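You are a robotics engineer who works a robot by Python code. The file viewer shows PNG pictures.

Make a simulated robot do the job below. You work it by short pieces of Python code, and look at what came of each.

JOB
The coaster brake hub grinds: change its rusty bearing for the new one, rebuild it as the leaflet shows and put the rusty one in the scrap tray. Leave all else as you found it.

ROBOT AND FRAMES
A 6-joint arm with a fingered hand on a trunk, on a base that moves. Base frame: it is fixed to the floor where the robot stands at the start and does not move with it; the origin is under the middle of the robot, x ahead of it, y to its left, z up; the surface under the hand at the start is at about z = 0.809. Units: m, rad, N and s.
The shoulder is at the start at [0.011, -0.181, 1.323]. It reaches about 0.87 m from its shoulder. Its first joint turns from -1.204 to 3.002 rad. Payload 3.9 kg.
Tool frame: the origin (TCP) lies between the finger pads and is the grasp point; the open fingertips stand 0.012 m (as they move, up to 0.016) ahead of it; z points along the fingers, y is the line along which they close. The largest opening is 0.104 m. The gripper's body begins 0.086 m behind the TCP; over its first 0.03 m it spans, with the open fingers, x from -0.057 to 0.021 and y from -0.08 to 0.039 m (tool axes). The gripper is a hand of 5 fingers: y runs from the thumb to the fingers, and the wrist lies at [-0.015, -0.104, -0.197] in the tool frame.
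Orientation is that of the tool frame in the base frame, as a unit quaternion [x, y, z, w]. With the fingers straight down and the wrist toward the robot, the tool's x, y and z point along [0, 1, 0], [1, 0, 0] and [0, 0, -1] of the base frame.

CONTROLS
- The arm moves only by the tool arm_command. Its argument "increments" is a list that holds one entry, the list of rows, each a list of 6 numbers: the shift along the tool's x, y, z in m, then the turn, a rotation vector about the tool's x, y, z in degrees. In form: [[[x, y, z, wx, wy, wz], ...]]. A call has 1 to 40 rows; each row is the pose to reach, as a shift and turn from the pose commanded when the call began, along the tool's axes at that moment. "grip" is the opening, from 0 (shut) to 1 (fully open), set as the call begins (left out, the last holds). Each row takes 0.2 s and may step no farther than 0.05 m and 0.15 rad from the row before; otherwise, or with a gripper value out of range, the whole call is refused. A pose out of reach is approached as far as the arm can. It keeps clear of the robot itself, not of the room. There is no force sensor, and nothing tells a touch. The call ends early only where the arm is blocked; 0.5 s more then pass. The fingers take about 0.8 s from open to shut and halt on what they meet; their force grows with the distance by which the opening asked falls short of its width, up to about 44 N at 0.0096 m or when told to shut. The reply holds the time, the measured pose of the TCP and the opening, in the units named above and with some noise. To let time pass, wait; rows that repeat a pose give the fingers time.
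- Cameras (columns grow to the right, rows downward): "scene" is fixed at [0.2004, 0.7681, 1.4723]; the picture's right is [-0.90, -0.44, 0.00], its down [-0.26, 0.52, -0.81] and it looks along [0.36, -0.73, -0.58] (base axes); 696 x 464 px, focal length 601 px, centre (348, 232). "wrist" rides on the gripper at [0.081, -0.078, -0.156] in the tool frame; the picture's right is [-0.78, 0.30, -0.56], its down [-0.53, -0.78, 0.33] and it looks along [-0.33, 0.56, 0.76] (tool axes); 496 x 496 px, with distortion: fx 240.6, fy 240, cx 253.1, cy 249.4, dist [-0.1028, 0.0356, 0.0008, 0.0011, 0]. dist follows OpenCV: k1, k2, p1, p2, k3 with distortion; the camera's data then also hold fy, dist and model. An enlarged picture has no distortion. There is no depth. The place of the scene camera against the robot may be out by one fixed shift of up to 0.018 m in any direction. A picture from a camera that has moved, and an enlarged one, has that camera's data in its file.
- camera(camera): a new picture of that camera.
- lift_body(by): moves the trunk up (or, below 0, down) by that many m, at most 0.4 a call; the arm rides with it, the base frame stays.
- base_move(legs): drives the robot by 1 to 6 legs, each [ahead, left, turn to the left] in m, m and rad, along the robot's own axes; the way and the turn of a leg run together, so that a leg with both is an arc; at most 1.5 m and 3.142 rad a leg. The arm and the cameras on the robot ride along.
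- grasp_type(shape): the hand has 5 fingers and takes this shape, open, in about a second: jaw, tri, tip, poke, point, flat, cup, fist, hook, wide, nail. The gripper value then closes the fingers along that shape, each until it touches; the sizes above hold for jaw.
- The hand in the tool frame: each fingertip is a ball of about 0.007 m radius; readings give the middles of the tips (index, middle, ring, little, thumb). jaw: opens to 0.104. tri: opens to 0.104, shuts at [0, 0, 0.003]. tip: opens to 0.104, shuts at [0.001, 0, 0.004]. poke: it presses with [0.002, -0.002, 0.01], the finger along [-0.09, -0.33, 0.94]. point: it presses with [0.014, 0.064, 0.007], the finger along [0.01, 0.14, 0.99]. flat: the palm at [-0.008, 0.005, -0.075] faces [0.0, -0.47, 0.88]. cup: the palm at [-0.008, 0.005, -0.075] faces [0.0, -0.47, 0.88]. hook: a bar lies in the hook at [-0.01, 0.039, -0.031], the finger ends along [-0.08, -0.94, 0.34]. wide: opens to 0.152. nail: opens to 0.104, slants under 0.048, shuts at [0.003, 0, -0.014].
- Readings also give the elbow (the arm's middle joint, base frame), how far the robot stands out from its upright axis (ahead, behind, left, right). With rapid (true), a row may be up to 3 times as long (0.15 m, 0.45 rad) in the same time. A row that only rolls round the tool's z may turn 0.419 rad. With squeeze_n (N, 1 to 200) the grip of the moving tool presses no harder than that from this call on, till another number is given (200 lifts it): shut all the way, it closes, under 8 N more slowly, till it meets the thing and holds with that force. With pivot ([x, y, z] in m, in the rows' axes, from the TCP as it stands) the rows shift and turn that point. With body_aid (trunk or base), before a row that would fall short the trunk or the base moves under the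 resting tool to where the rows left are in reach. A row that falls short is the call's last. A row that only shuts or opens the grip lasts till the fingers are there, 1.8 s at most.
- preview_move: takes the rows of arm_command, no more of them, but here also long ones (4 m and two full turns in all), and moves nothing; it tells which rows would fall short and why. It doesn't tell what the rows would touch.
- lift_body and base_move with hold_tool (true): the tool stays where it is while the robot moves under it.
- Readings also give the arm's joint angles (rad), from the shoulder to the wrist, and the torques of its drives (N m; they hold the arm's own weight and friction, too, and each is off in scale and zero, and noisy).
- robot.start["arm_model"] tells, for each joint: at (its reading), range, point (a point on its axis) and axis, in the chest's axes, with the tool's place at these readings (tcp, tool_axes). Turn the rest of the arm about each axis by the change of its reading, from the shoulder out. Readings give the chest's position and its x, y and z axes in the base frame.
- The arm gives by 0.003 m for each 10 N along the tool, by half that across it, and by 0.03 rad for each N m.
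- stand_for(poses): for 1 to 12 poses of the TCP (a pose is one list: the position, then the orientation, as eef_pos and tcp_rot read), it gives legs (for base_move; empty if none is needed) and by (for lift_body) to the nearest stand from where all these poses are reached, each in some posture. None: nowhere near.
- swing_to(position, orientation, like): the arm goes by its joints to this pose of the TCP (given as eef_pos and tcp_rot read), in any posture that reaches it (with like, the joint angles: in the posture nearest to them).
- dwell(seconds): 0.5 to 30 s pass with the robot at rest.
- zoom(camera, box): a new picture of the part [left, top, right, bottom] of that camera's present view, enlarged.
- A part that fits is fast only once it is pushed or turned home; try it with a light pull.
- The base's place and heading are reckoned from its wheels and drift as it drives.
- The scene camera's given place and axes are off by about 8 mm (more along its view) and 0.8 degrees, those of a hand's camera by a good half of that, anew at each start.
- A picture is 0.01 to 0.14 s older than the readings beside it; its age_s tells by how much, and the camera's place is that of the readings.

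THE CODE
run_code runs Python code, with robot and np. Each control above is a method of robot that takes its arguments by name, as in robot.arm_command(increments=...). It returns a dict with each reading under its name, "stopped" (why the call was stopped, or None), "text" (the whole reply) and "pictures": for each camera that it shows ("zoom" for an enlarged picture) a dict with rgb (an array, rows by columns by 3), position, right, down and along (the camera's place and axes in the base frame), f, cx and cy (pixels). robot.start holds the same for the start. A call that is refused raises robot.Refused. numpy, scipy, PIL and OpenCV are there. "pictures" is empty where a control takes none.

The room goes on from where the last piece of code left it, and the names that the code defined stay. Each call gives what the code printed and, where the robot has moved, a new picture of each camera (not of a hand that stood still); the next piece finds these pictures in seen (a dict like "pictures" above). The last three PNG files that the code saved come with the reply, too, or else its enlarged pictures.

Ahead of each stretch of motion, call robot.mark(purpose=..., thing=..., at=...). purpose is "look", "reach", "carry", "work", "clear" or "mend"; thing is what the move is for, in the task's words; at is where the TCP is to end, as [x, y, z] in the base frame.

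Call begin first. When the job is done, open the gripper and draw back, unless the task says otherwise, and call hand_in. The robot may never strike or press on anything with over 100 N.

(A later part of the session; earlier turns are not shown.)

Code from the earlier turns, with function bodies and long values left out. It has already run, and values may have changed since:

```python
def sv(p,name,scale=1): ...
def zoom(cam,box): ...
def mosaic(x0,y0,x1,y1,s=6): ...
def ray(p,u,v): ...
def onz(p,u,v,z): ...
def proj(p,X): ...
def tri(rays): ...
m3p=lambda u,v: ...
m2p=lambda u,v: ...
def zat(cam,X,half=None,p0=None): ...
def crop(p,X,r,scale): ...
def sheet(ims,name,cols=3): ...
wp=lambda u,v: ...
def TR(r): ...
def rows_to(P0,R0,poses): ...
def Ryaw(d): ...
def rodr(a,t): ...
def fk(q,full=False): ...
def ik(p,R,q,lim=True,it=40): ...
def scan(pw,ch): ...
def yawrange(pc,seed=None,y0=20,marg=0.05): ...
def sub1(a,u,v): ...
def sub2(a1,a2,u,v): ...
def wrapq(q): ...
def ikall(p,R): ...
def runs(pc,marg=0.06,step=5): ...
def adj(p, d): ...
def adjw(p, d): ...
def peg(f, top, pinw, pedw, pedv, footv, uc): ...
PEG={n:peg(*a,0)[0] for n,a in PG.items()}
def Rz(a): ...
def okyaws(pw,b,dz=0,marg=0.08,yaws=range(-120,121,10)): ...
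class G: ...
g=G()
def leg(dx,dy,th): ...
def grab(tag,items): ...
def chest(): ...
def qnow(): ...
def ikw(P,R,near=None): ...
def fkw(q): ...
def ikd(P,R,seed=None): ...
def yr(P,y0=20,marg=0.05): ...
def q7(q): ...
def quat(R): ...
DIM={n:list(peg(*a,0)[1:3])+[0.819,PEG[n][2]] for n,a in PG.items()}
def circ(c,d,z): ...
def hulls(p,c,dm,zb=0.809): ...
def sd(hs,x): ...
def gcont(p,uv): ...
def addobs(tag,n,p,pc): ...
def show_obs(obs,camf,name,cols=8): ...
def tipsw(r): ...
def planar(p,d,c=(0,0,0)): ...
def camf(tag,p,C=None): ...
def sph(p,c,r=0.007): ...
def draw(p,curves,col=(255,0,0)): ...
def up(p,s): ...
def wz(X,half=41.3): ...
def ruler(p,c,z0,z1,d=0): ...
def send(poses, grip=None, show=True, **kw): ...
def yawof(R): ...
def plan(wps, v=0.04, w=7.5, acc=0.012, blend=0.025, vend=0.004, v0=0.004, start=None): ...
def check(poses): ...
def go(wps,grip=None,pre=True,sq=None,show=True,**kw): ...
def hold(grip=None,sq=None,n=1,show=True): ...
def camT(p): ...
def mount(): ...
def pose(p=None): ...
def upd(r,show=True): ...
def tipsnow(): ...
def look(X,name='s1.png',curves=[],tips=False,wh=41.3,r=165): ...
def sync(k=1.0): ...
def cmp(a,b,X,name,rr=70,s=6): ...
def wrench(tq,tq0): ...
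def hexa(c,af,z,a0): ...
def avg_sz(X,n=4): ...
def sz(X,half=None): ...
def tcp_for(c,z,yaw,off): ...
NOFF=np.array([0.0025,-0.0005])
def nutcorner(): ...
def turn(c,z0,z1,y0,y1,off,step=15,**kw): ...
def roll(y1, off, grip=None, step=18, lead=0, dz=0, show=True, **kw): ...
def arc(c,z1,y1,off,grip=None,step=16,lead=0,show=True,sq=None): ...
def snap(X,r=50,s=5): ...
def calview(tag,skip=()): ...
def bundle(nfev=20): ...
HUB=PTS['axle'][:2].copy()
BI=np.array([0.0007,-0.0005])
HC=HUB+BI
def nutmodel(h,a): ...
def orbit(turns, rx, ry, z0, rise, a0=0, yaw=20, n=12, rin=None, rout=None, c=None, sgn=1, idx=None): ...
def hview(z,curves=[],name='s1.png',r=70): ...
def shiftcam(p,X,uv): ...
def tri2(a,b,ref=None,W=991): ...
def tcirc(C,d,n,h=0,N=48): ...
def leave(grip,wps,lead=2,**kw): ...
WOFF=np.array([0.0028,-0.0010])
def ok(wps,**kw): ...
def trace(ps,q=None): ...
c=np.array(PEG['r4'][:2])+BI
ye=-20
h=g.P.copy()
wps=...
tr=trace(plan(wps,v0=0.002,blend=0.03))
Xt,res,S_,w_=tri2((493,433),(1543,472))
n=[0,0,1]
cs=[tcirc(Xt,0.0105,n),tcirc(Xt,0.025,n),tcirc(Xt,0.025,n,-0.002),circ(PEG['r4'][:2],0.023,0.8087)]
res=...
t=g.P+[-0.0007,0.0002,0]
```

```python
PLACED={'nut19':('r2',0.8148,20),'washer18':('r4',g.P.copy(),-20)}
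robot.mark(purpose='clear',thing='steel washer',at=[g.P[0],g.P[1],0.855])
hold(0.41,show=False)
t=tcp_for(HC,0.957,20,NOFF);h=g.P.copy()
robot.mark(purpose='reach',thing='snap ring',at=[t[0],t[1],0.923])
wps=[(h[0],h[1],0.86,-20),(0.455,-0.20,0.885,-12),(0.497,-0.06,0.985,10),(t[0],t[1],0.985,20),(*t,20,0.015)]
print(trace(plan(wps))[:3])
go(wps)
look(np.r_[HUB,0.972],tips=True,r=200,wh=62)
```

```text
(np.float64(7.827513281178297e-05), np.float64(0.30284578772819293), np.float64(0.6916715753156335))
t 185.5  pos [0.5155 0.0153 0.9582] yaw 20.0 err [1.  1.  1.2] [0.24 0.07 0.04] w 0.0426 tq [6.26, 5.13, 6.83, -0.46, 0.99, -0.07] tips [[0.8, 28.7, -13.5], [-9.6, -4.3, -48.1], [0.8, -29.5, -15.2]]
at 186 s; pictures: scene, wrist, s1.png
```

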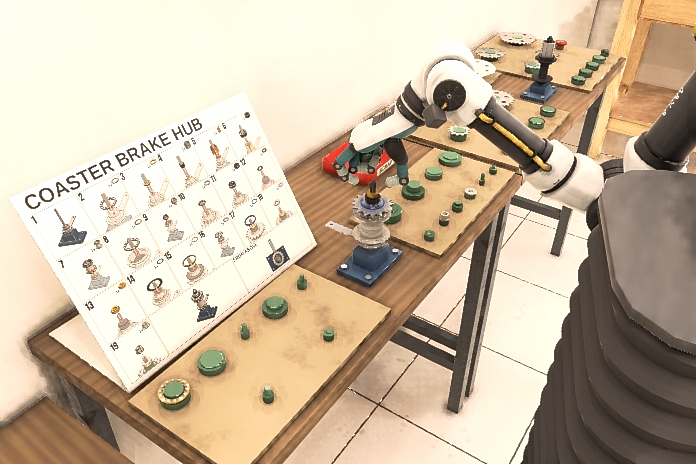

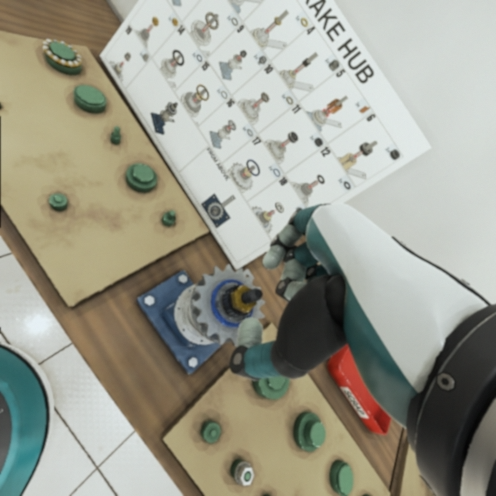

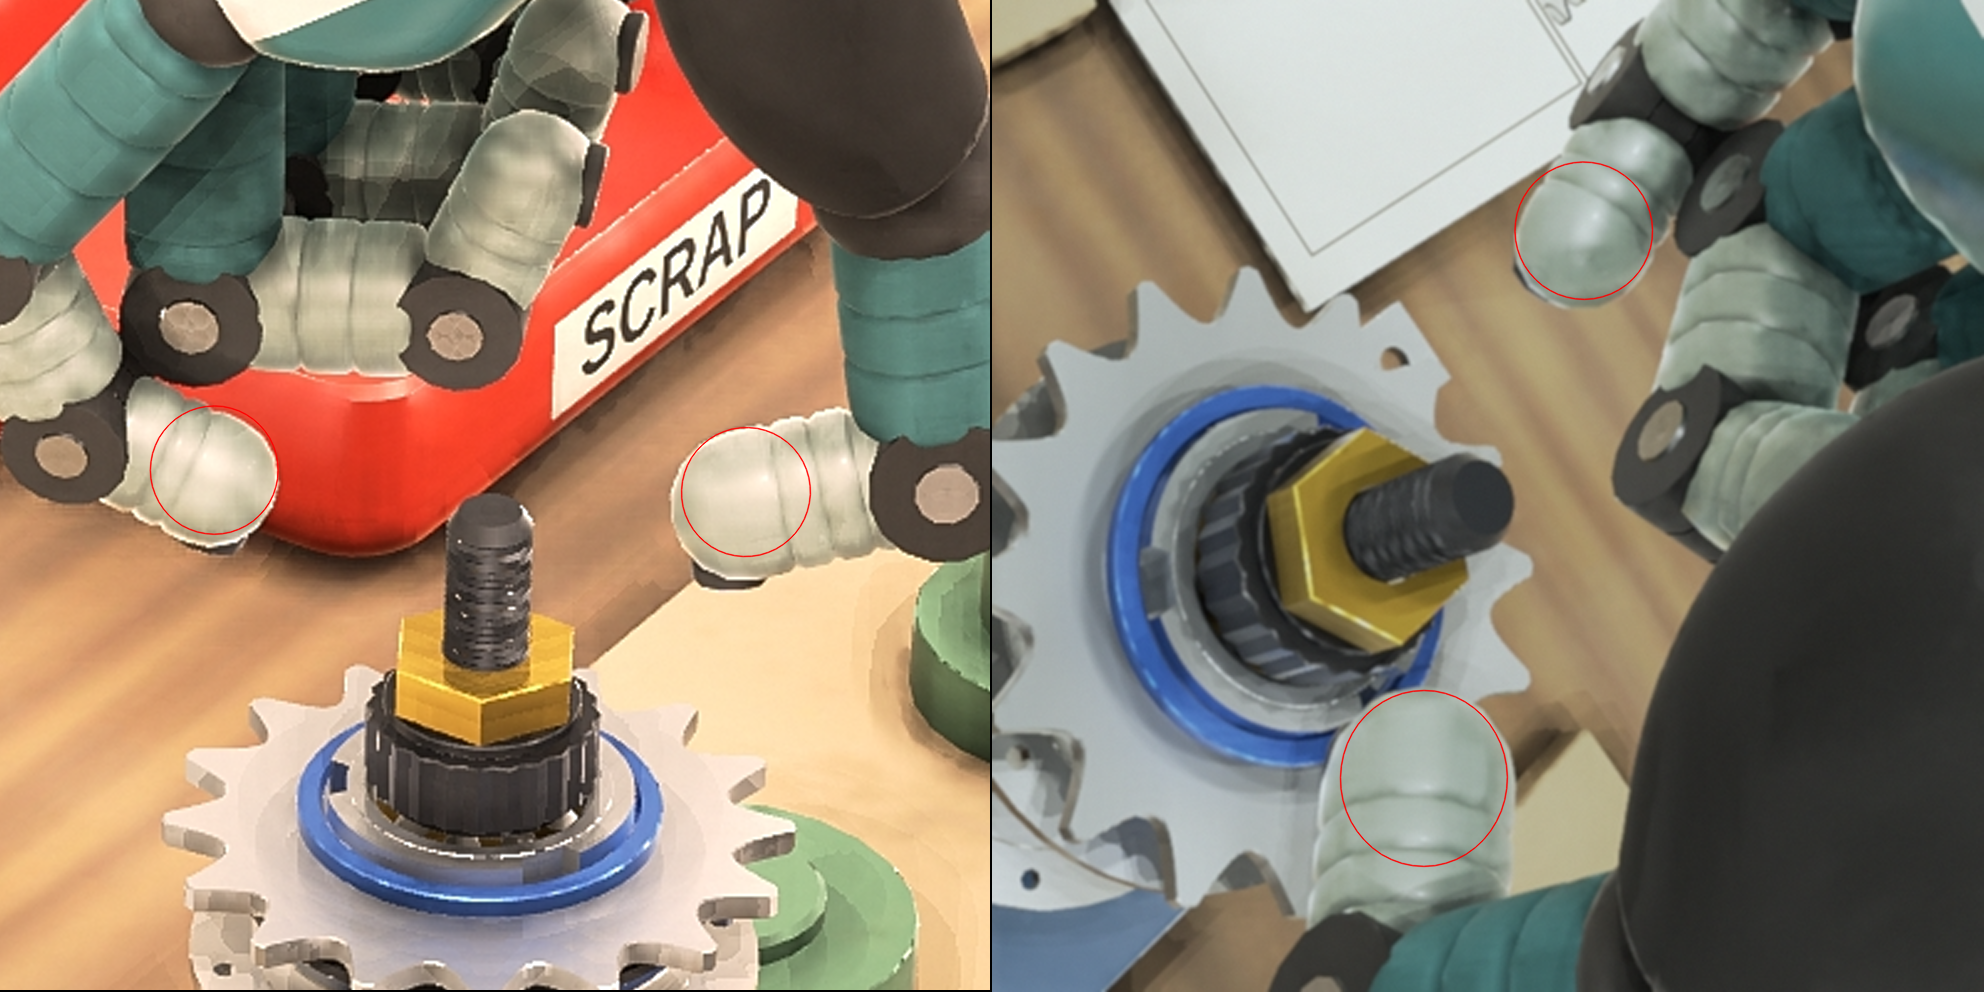

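```python
for nm,a,b in [('mid PIP',(188,328),(1727,178)),('mid DIP',(457,335),(1664,428)),('idx DIP',(62,456),(1607,75)),('axle',(490,513),(1483,497))]:
    X,res,_,_=tri2(a,b);print(nm,(g.mR.T@(X-g.mP)*1e3).round(1),res,X)
X=np.r_[HUB,0.93]
p=crop(camf('S',sz(X)),X,130,495/130);w=up(camf('w',wz(X,33)),2)
sheet([p,w],'s1.png')
print(np.array(g.r['fingertips'])*1e3)
```

```text
mid PIP [ -4.4  32.5 -28.3] [0.3 0.3] [0.5476 0.0222 0.9865]
mid DIP [ -3.7   3.  -30. ] [0.22 0.22] [0.5197 0.0128 0.9882]
idx DIP [  5.3  45.  -16.7] [0.03 0.03] [0.556  0.0357 0.9749]
axle [  0.8  -1.6 -10.4] [0.07 0.07] [0.5137 0.0155 0.9686]
[[  0.8  28.7 -13.5]
 [ -9.6  -4.3 -48.1]
 [-24.3  -7.1 -55.2]
 [-35.5  -7.9 -62. ]
 [  0.8 -29.5 -15.2]]
at 186 s; pictures: s1.png
```

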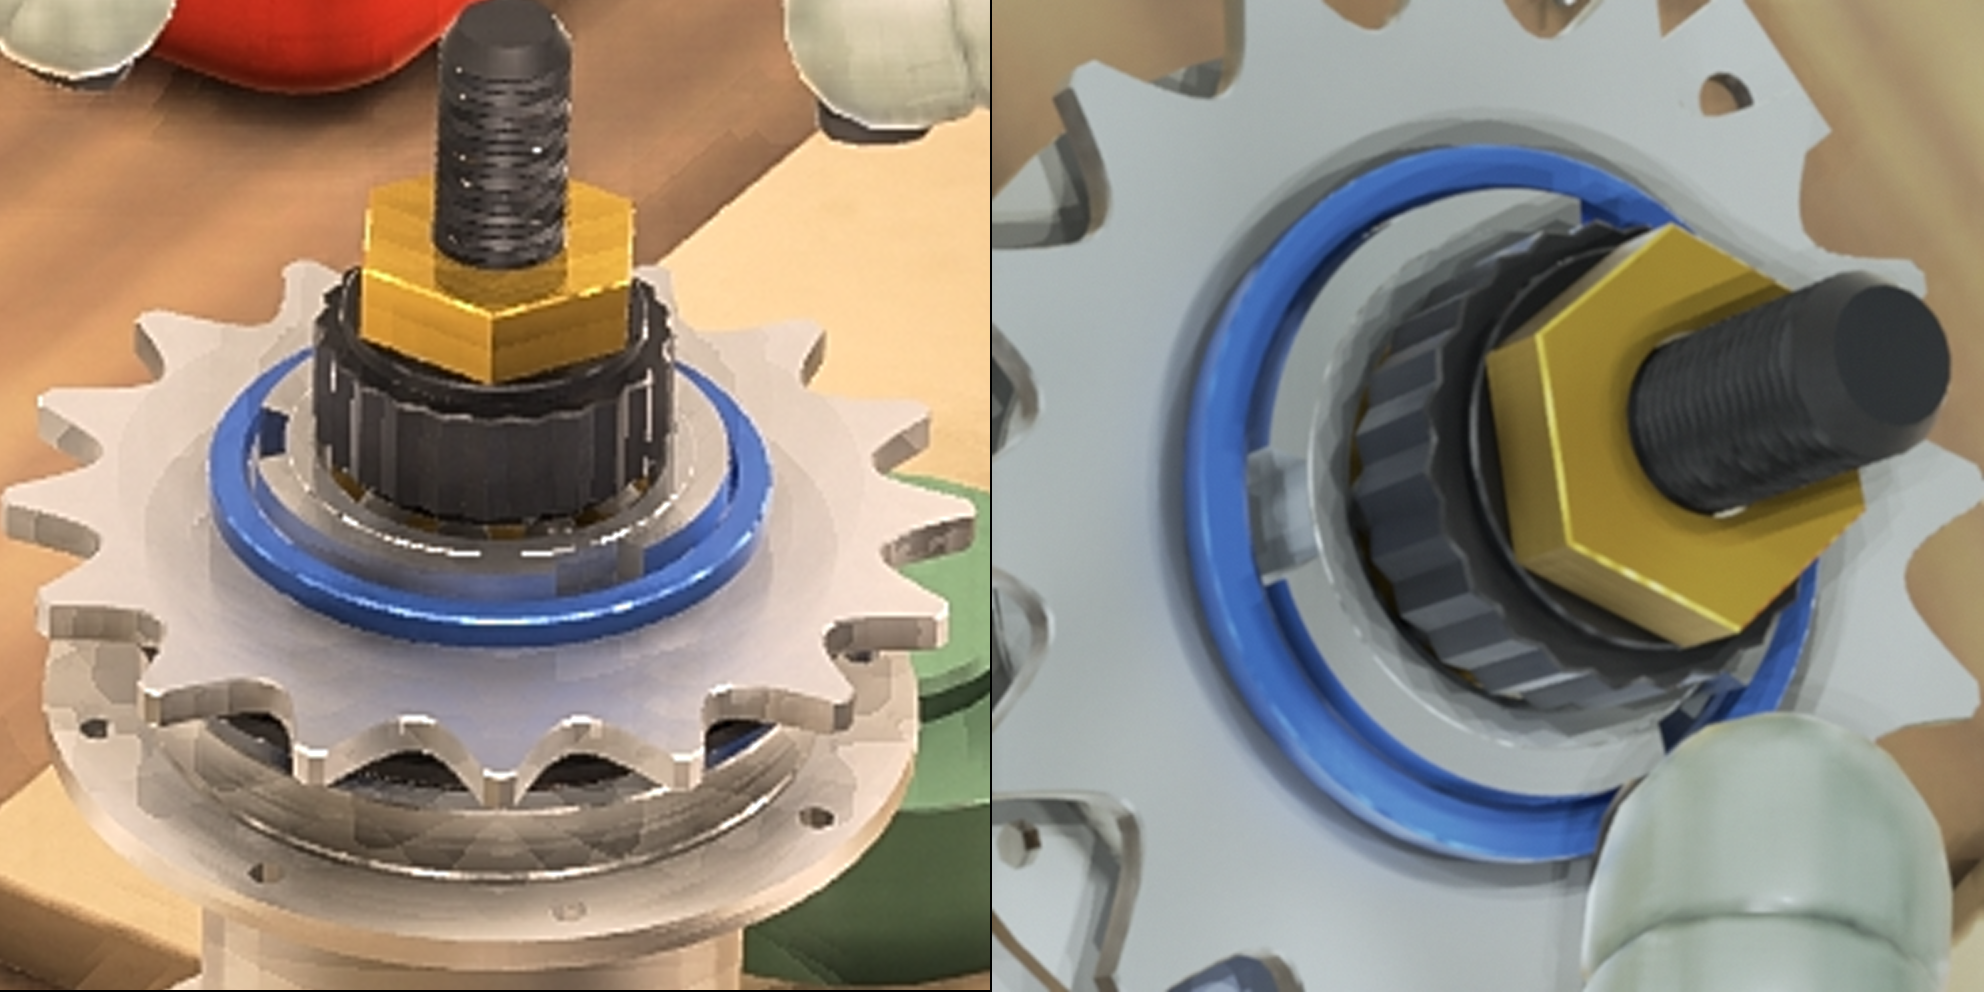

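```python
BI=np.array([0.0002,-0.0011]);HC=HUB+BI
ROFF=np.array([0.0056,-0.0005])
t=tcp_for(HC,0.9245,-10,ROFF)
robot.mark(purpose='reach',thing='snap ring',at=t.tolist())
go([(t[0],t[1],0.945,-10,0.012),(*t,-10,0.006)],blend=0.006,w=5,vend=0.002)
look(np.r_[HUB,0.942],tips=False,r=175,wh=55)
```

```text
t 190.8  pos [0.513  0.0101 0.9242] yaw -9.7 err [ 0.7 -0.2 -0.3] [0.22 0.05 0.25] w 0.0426 tq [6.59, 1.06, 6.78, -0.74, 0.94, -0.03] tips [[0.8, 28.7, -13.5], [-9.6, -4.3, -48.1], [0.8, -29.5, -15.2]]
at 191 s; pictures: scene, wrist, s1.png
```

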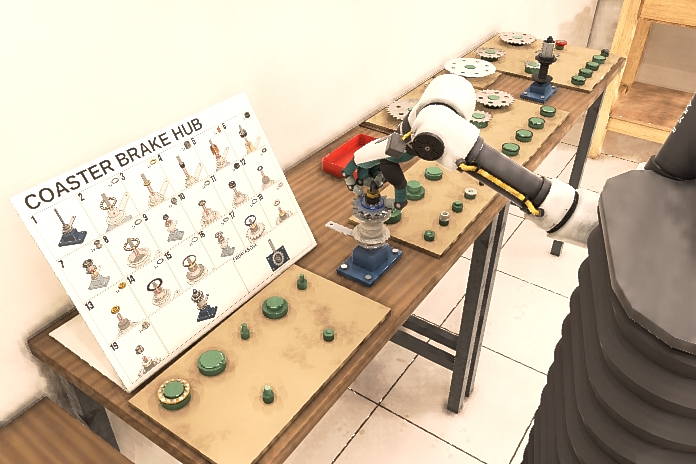

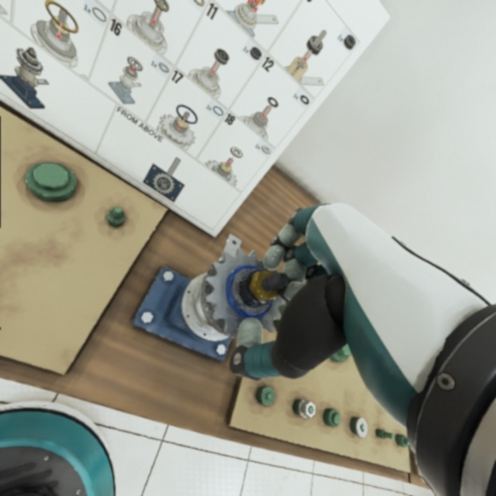

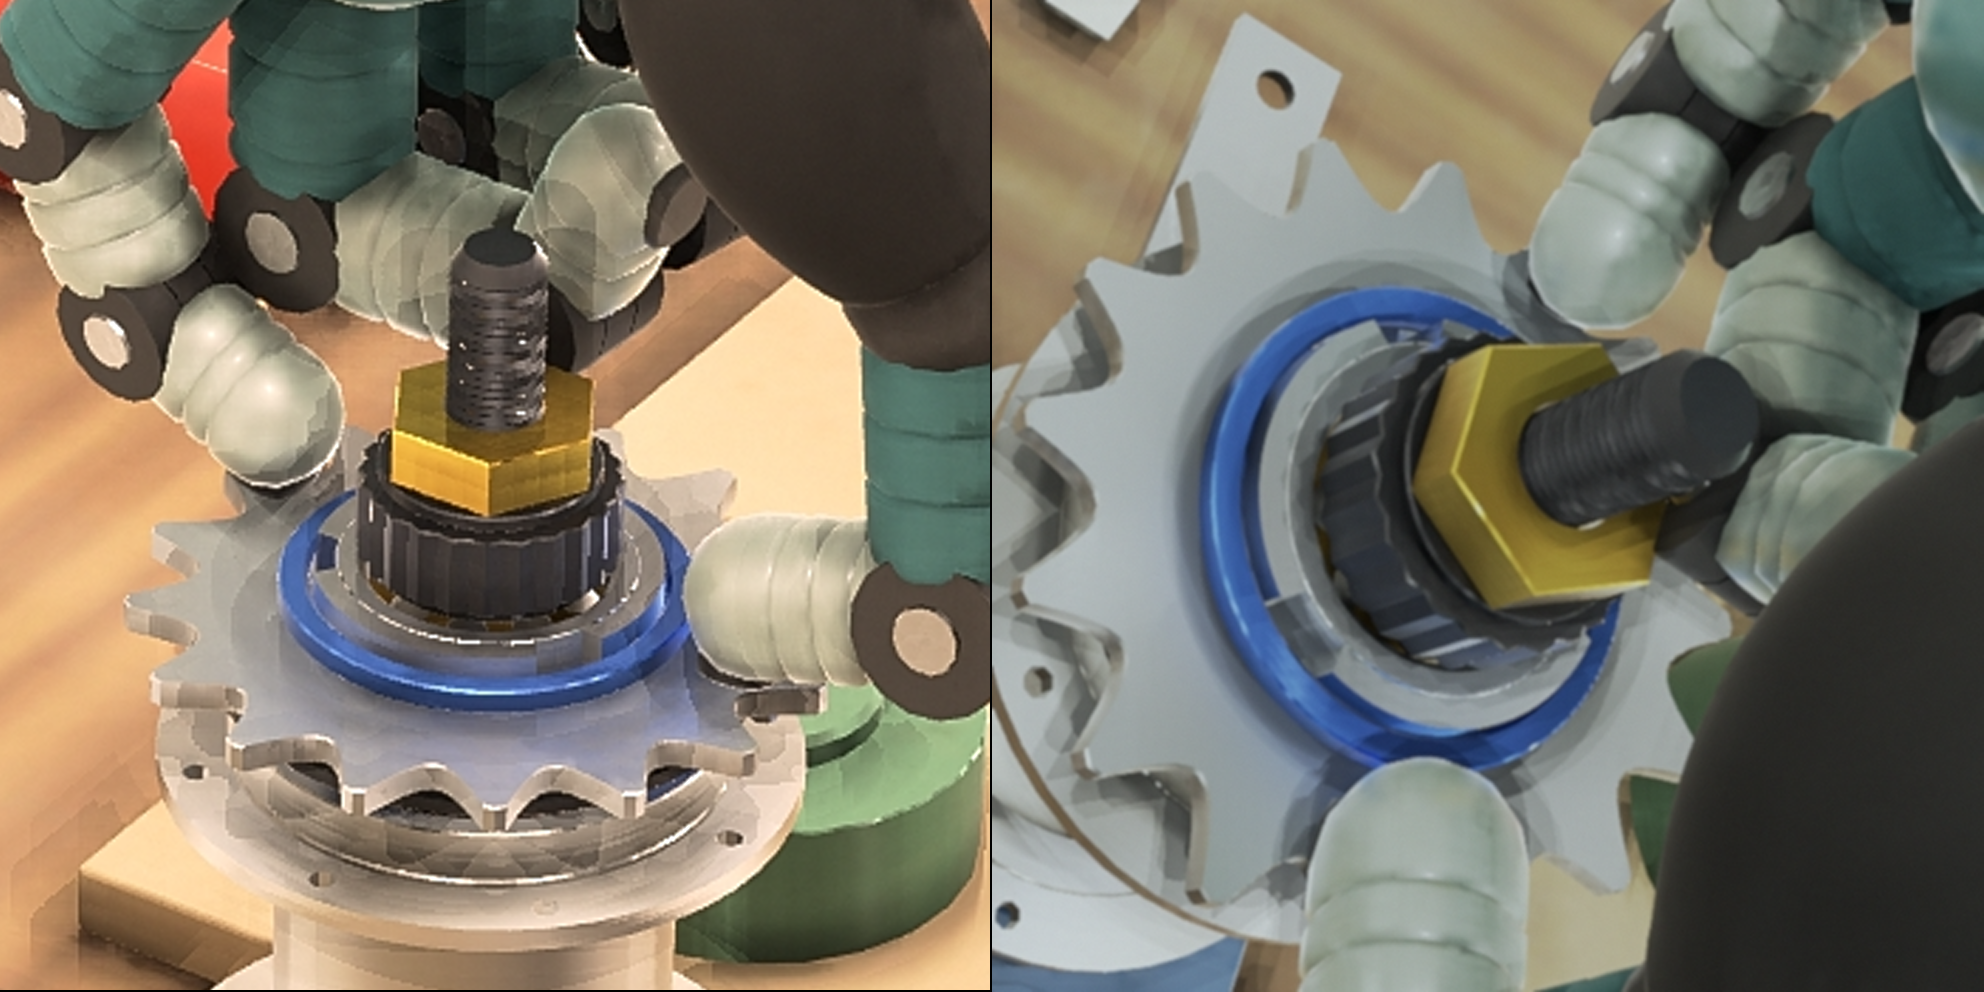

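```python
tq0=np.array(g.r['joint torques'])
t=tcp_for(HC,0.9220,-10,ROFF-[0.0005,0])
send([(t,g.R)])
print(wrench(g.r['joint torques'],tq0))
hold(0,10)
print(wrench(g.r['joint torques'],tq0))
look(np.r_[HUB,0.935],tips=False,r=150,wh=45)
```

```text
t 191.4  pos [0.5137 0.0099 0.9228] yaw -9.7 err [ 1.4 -0.8  0.8] [ 0.19 -0.11  0.27] w 0.0426 tq [6.16, -1.28, 5.72, -0.25, 0.78, -0.01] tips [[0.6, 28.8, -13.7], [-8.6, -3.8, -46.5], [0.8, -29.5, -15.2]]
[-0.1523  1.7261 -1.9544  0.0156]
t 192.1  pos [0.514  0.01   0.9225] yaw -9.7 err [ 1.7 -0.8  0.5] [ 0.25 -0.11  0.26] w 0.0354 tq [5.46, -1.06, 5.86, -0.23, 0.75, 0.0] tips [[1.9, 22.9, -13.8], [-8.7, -3.3, -47.5], [1.0, -27.2, -15.0]]
[-0.2713  1.7748 -2.0912  0.0021]
at 192 s; pictures: scene, wrist, s1.png
```

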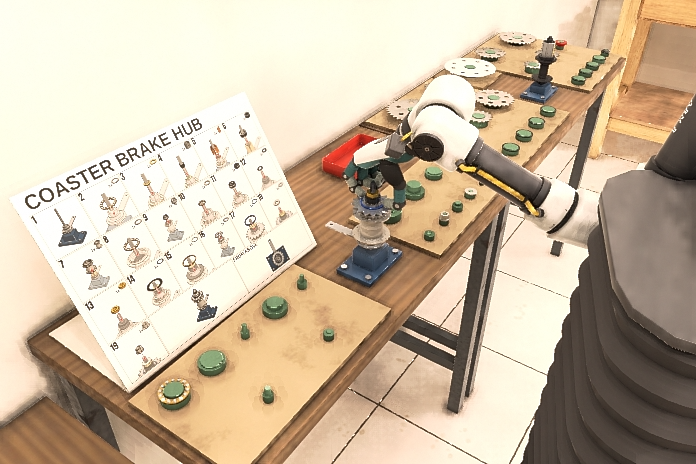

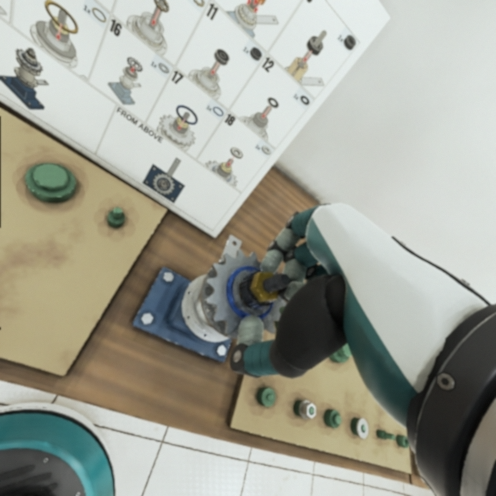

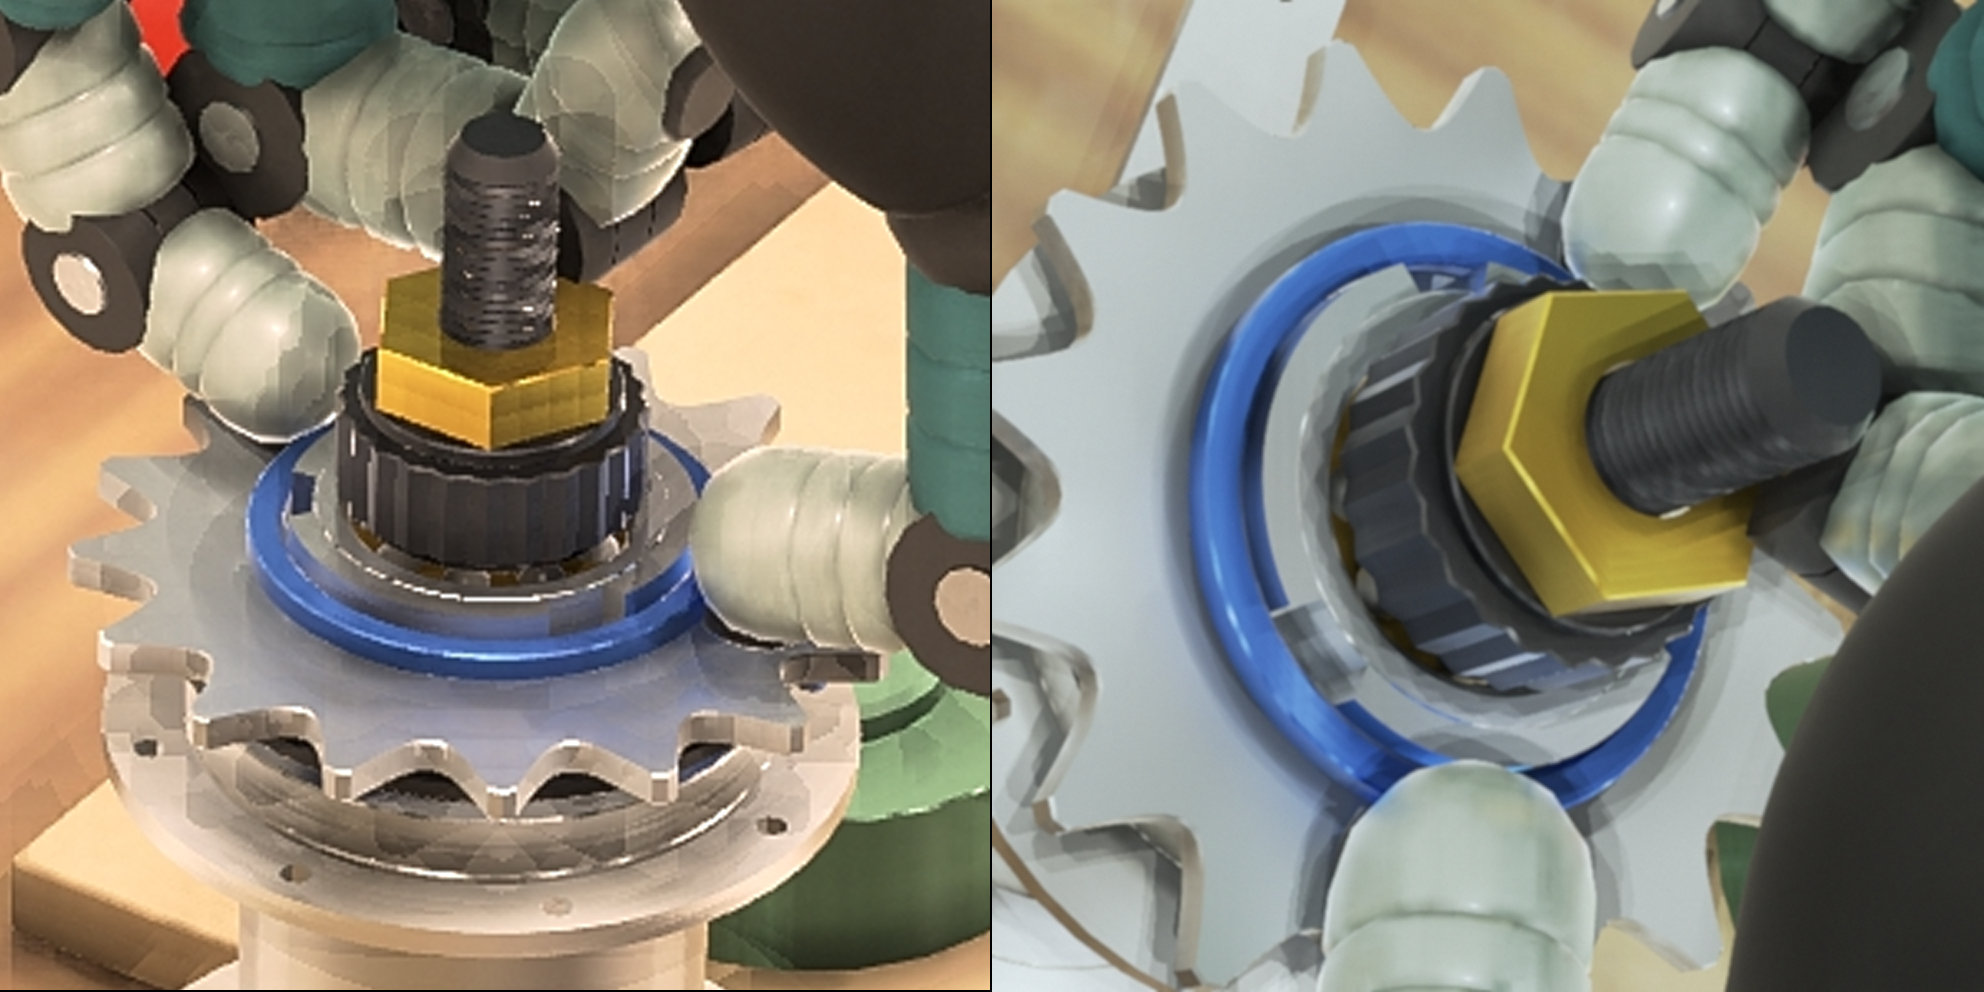

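```python
robot.mark(purpose='work',thing='snap ring',at=[g.P[0],g.P[1],0.928])
t=g.P+g.R@[0,-0.0012,0];t[2]=0.9275
go([(*t,-10,0.0015)],v0=0.001,vend=0.001,pre=False)
print(wrench(g.r['joint torques'],tq0))
look(np.r_[HUB,0.935],tips=False,r=150,wh=45)
```

```text
t 193.5  pos [0.5134 0.011  0.9264] yaw -9.8 err [ 2.3  0.  -1.1] [0.16 0.14 0.21] w 0.0324 tq [8.2, -1.22, 8.68, -0.78, 1.24, 0.01] tips [[1.3, 23.2, -13.5], [-8.5, -3.1, -57.2], [0.7, -25.9, -13.0]]
[-2.059   1.8828  5.8736  0.0435]
at 193 s; pictures: scene, wrist, s1.png
```

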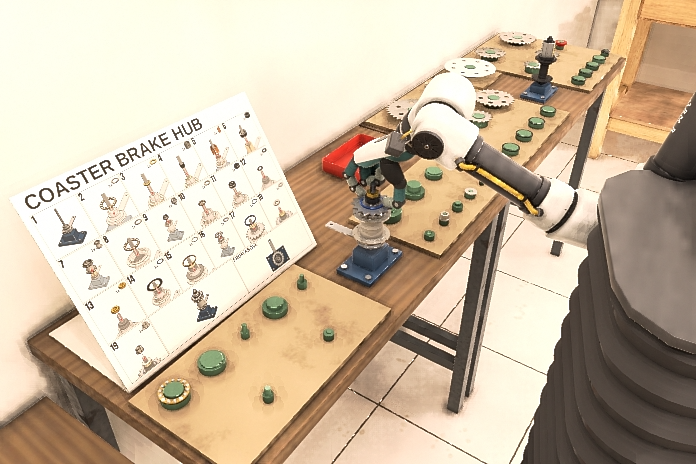

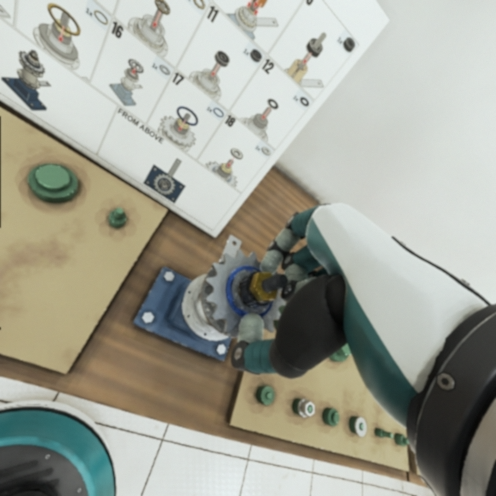

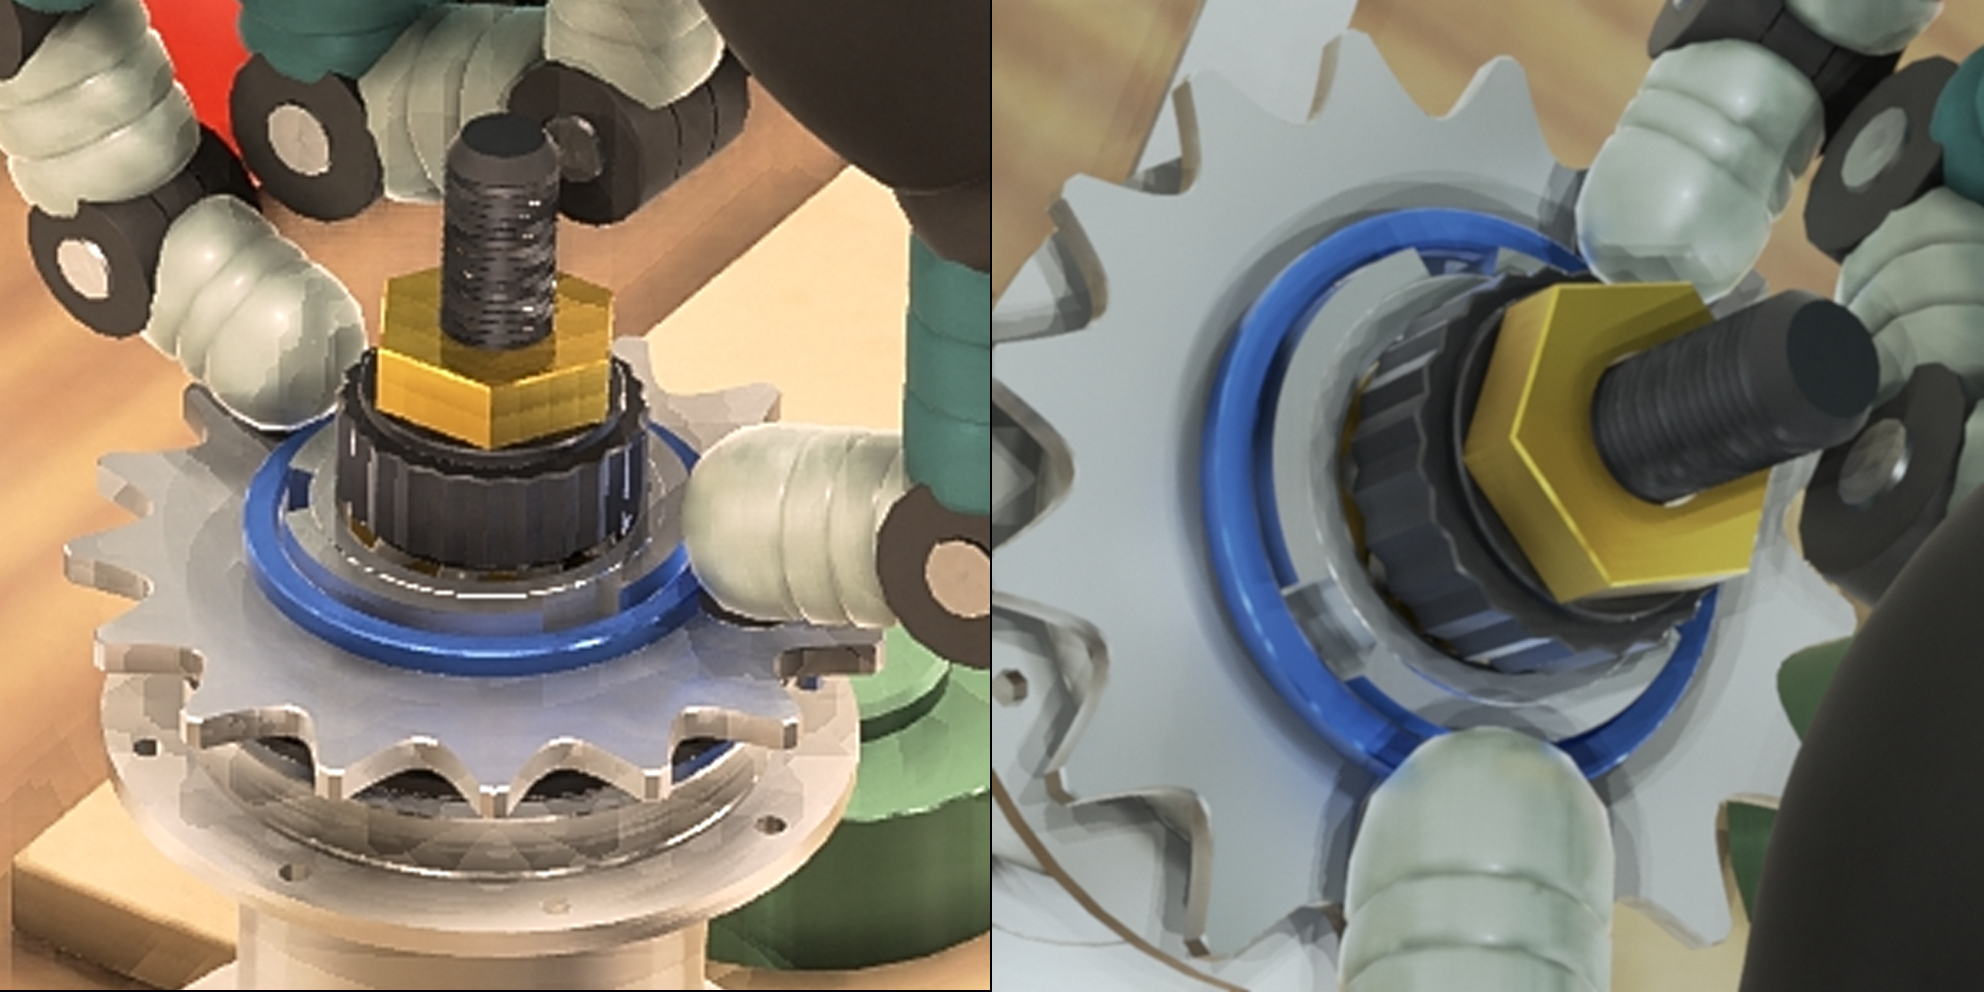

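```python
hold(0,25)
t=g.P+[0,0,0.004]
go([(*t,-10,0.0015)],v0=0.001,vend=0.001,pre=False)
print(wrench(g.r['joint torques'],tq0))
look(np.r_[HUB,0.935],tips=False,r=150,wh=45)
```

```text
t 194.2  pos [0.5136 0.0108 0.9267] yaw -9.8 err [ 2.4 -0.2 -0.8] [0.16 0.1  0.22] w 0.0315 tq [7.67, -1.04, 8.89, -0.64, 1.43, 0.09] tips [[1.3, 23.2, -13.5], [-8.5, -3.1, -57.2], [0.7, -25.9, -13.0]]
t 195.1  pos [0.5123 0.0107 0.928 ] yaw -9.7 err [ 1.1 -0.2 -3.5] [0.2  0.26 0.26] w 0.0297 tq [9.45, -0.87, 11.07, -0.49, 1.97, 0.11] tips [[3.0, 22.5, -11.2], [-8.7, -1.3, -58.0], [0.7, -25.9, -13.0]]
[-1.5083  4.681  10.7991  0.1039]
at 195 s; pictures: scene, wrist, s1.png
```

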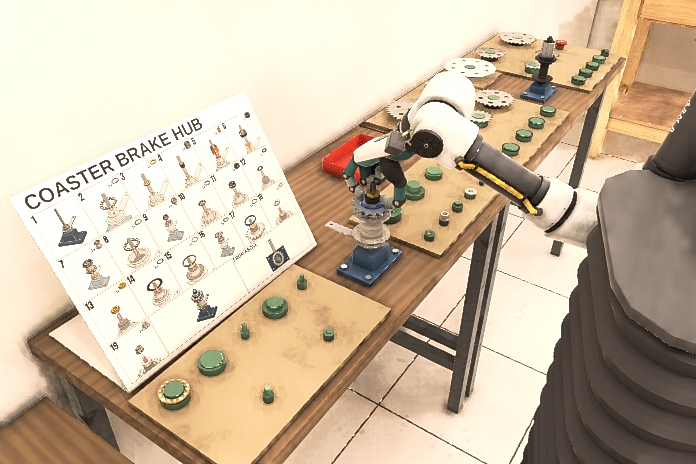

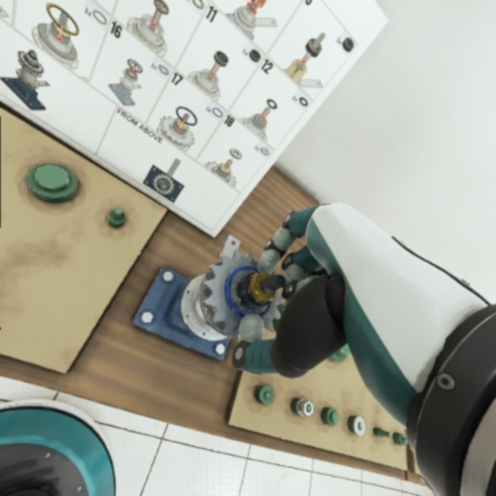

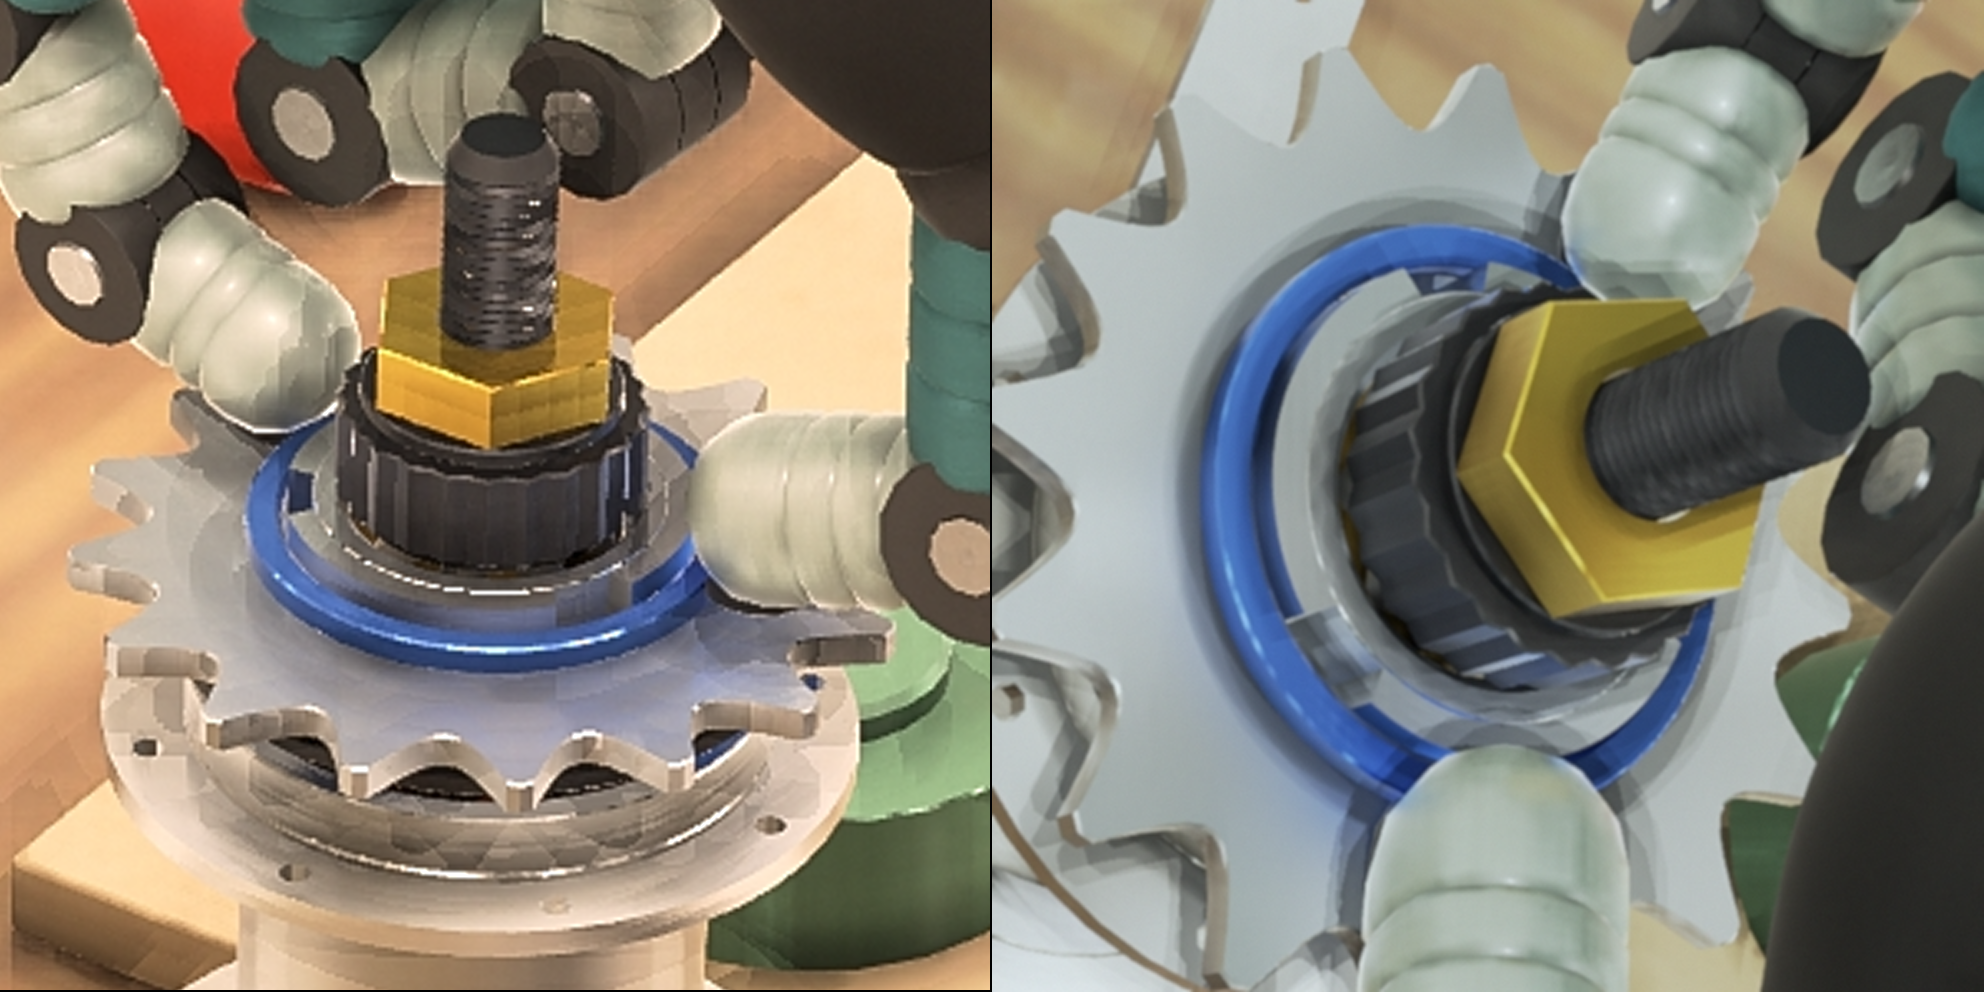

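```python
t=g.P+[0,0,0.0045]
go([(*t,-10,0.0015)],v0=0.001,vend=0.001,pre=False)
print(wrench(g.r['joint torques'],tq0))
look(np.r_[HUB,0.935],tips=False,r=150,wh=45)
```

```text
t 196.4  pos [0.5129 0.0112 0.9323] yaw -10.0 err [ 1.7  0.3 -3.7] [0.21 0.06 0.03] w 0.0178 tq [9.19, -1.4, 9.82, -0.5, 1.68, 0.04] tips [[5.9, 17.6, -13.1], [-8.7, -1.3, -58.0], [2.1, -17.5, -14.1]]
[-1.569   3.8314  8.4181  0.1258]
at 196 s; pictures: scene, wrist, s1.png
```

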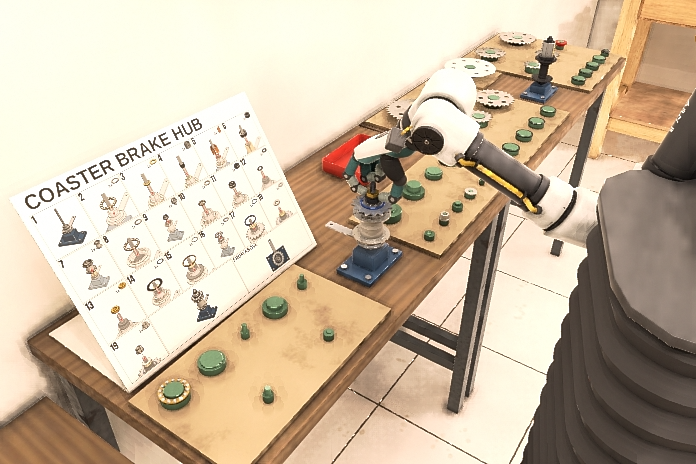

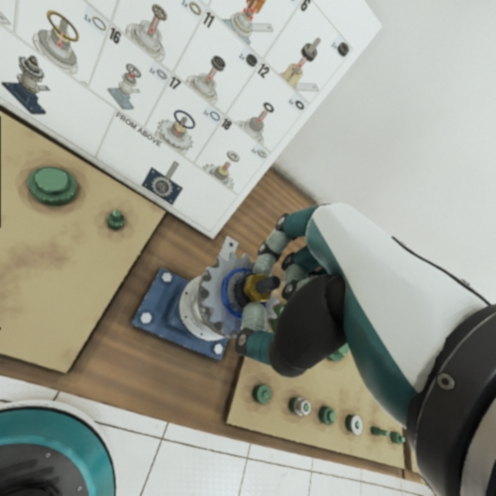

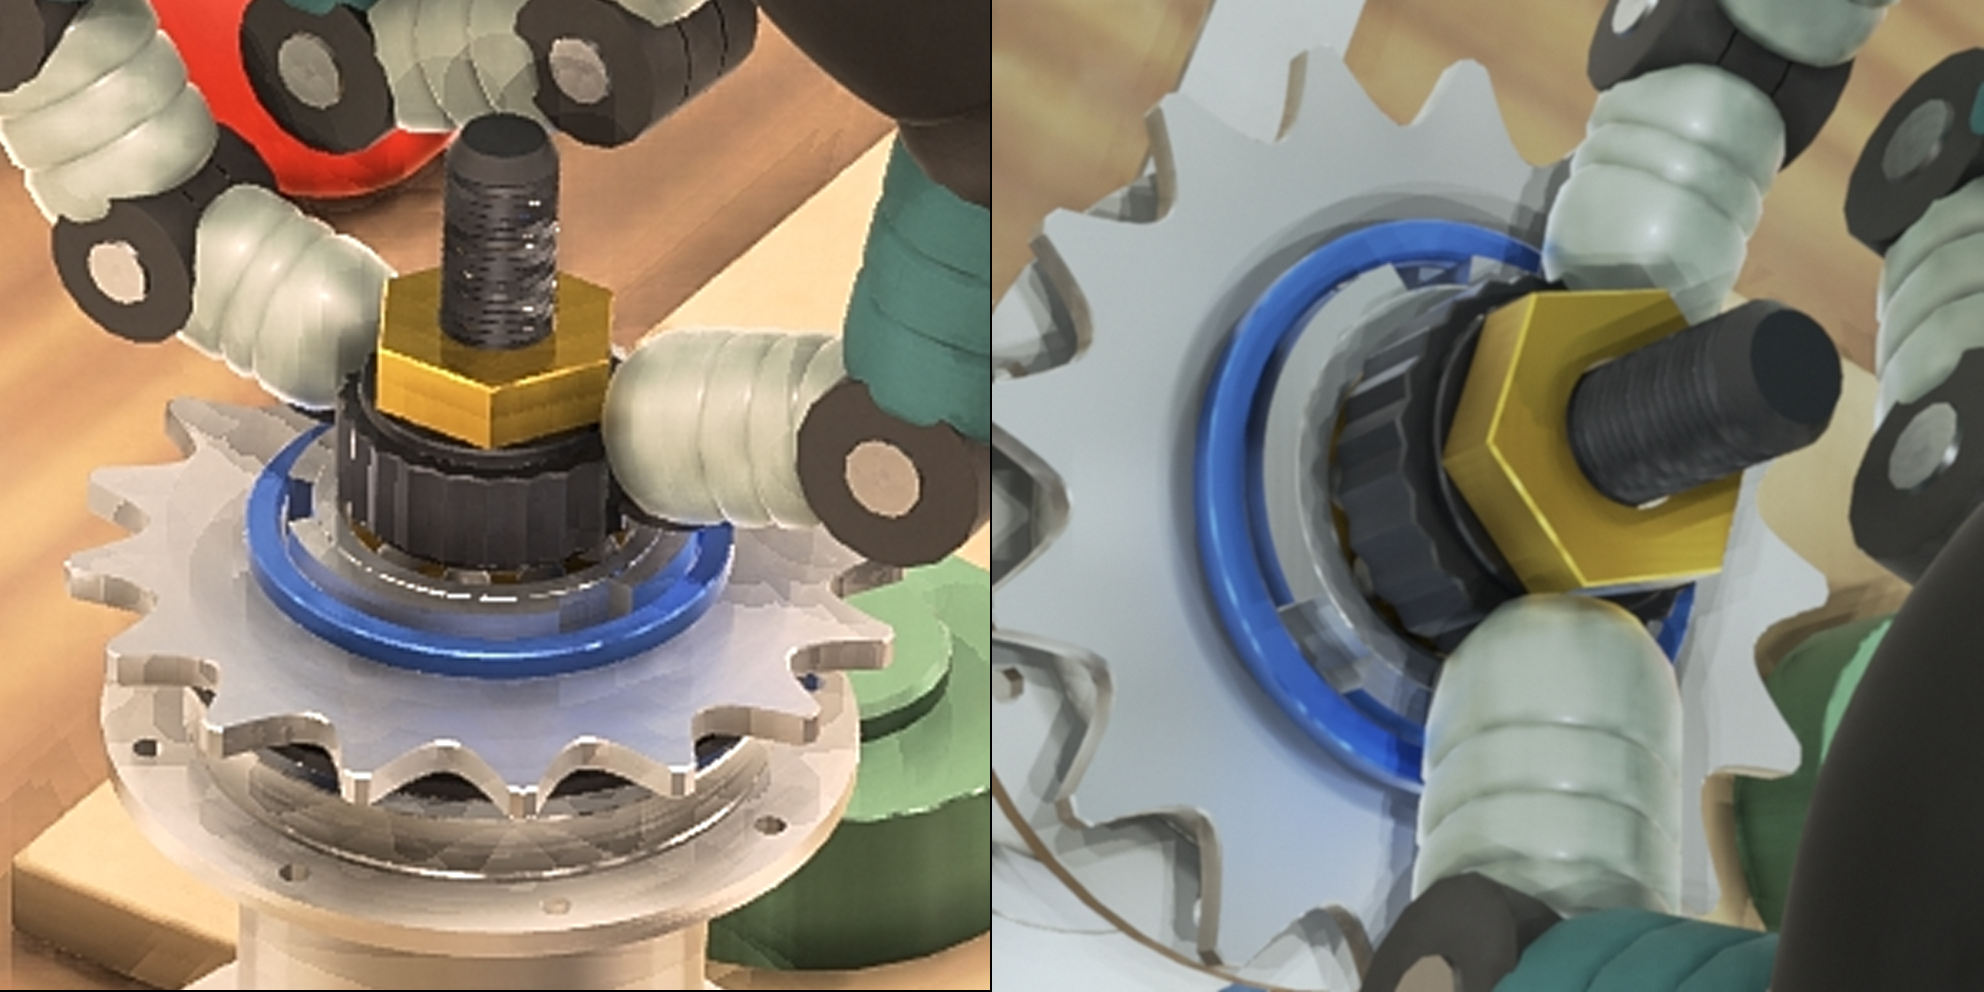

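```python
t=g.P+g.R@[0.0006,-0.0006,0];t[2]=0.9210
robot.mark(purpose='mend',thing='snap ring',at=t.tolist())
p1=g.P.copy();p1[2]=0.9325
send([(p1,g.R)]*2,grip=0.40,show=False)
go([(*t,-10,0.005)],pre=False,vend=0.002)
print(wrench(g.r['joint torques'],tq0))
hold(0,200,n=2)
print(wrench(g.r['joint torques'],tq0))
look(np.r_[HUB,0.935],tips=False,r=150,wh=45)
```

```text
t 198.9  pos [0.5094 0.0127 0.9228] yaw -9.9 err [-1.2  1.1  1.8] [ 0.28 -0.27  0.15] w 0.0417 tq [4.67, -1.34, 5.57, -0.24, 0.44, -0.05] tips [[1.7, 28.0, -14.1], [-9.1, -4.5, -46.9], [1.3, -28.8, -15.1]]
[-1.6136  1.5375 -2.5506  0.0194]
t 199.9  pos [0.5113 0.0105 0.9233] yaw -9.8 err [ 0.6 -1.2  2.3] [ 0.22 -0.34  0.22] w 0.0354 tq [4.97, -0.66, 5.21, -0.11, -0.2, -0.07] tips [[1.8, 24.7, -13.7], [-8.3, -4.6, -49.4], [2.5, -25.9, -15.3]]
[-5.0087  2.1466 -2.2746 -0.002 ]
at 200 s; pictures: scene, wrist, s1.png
```

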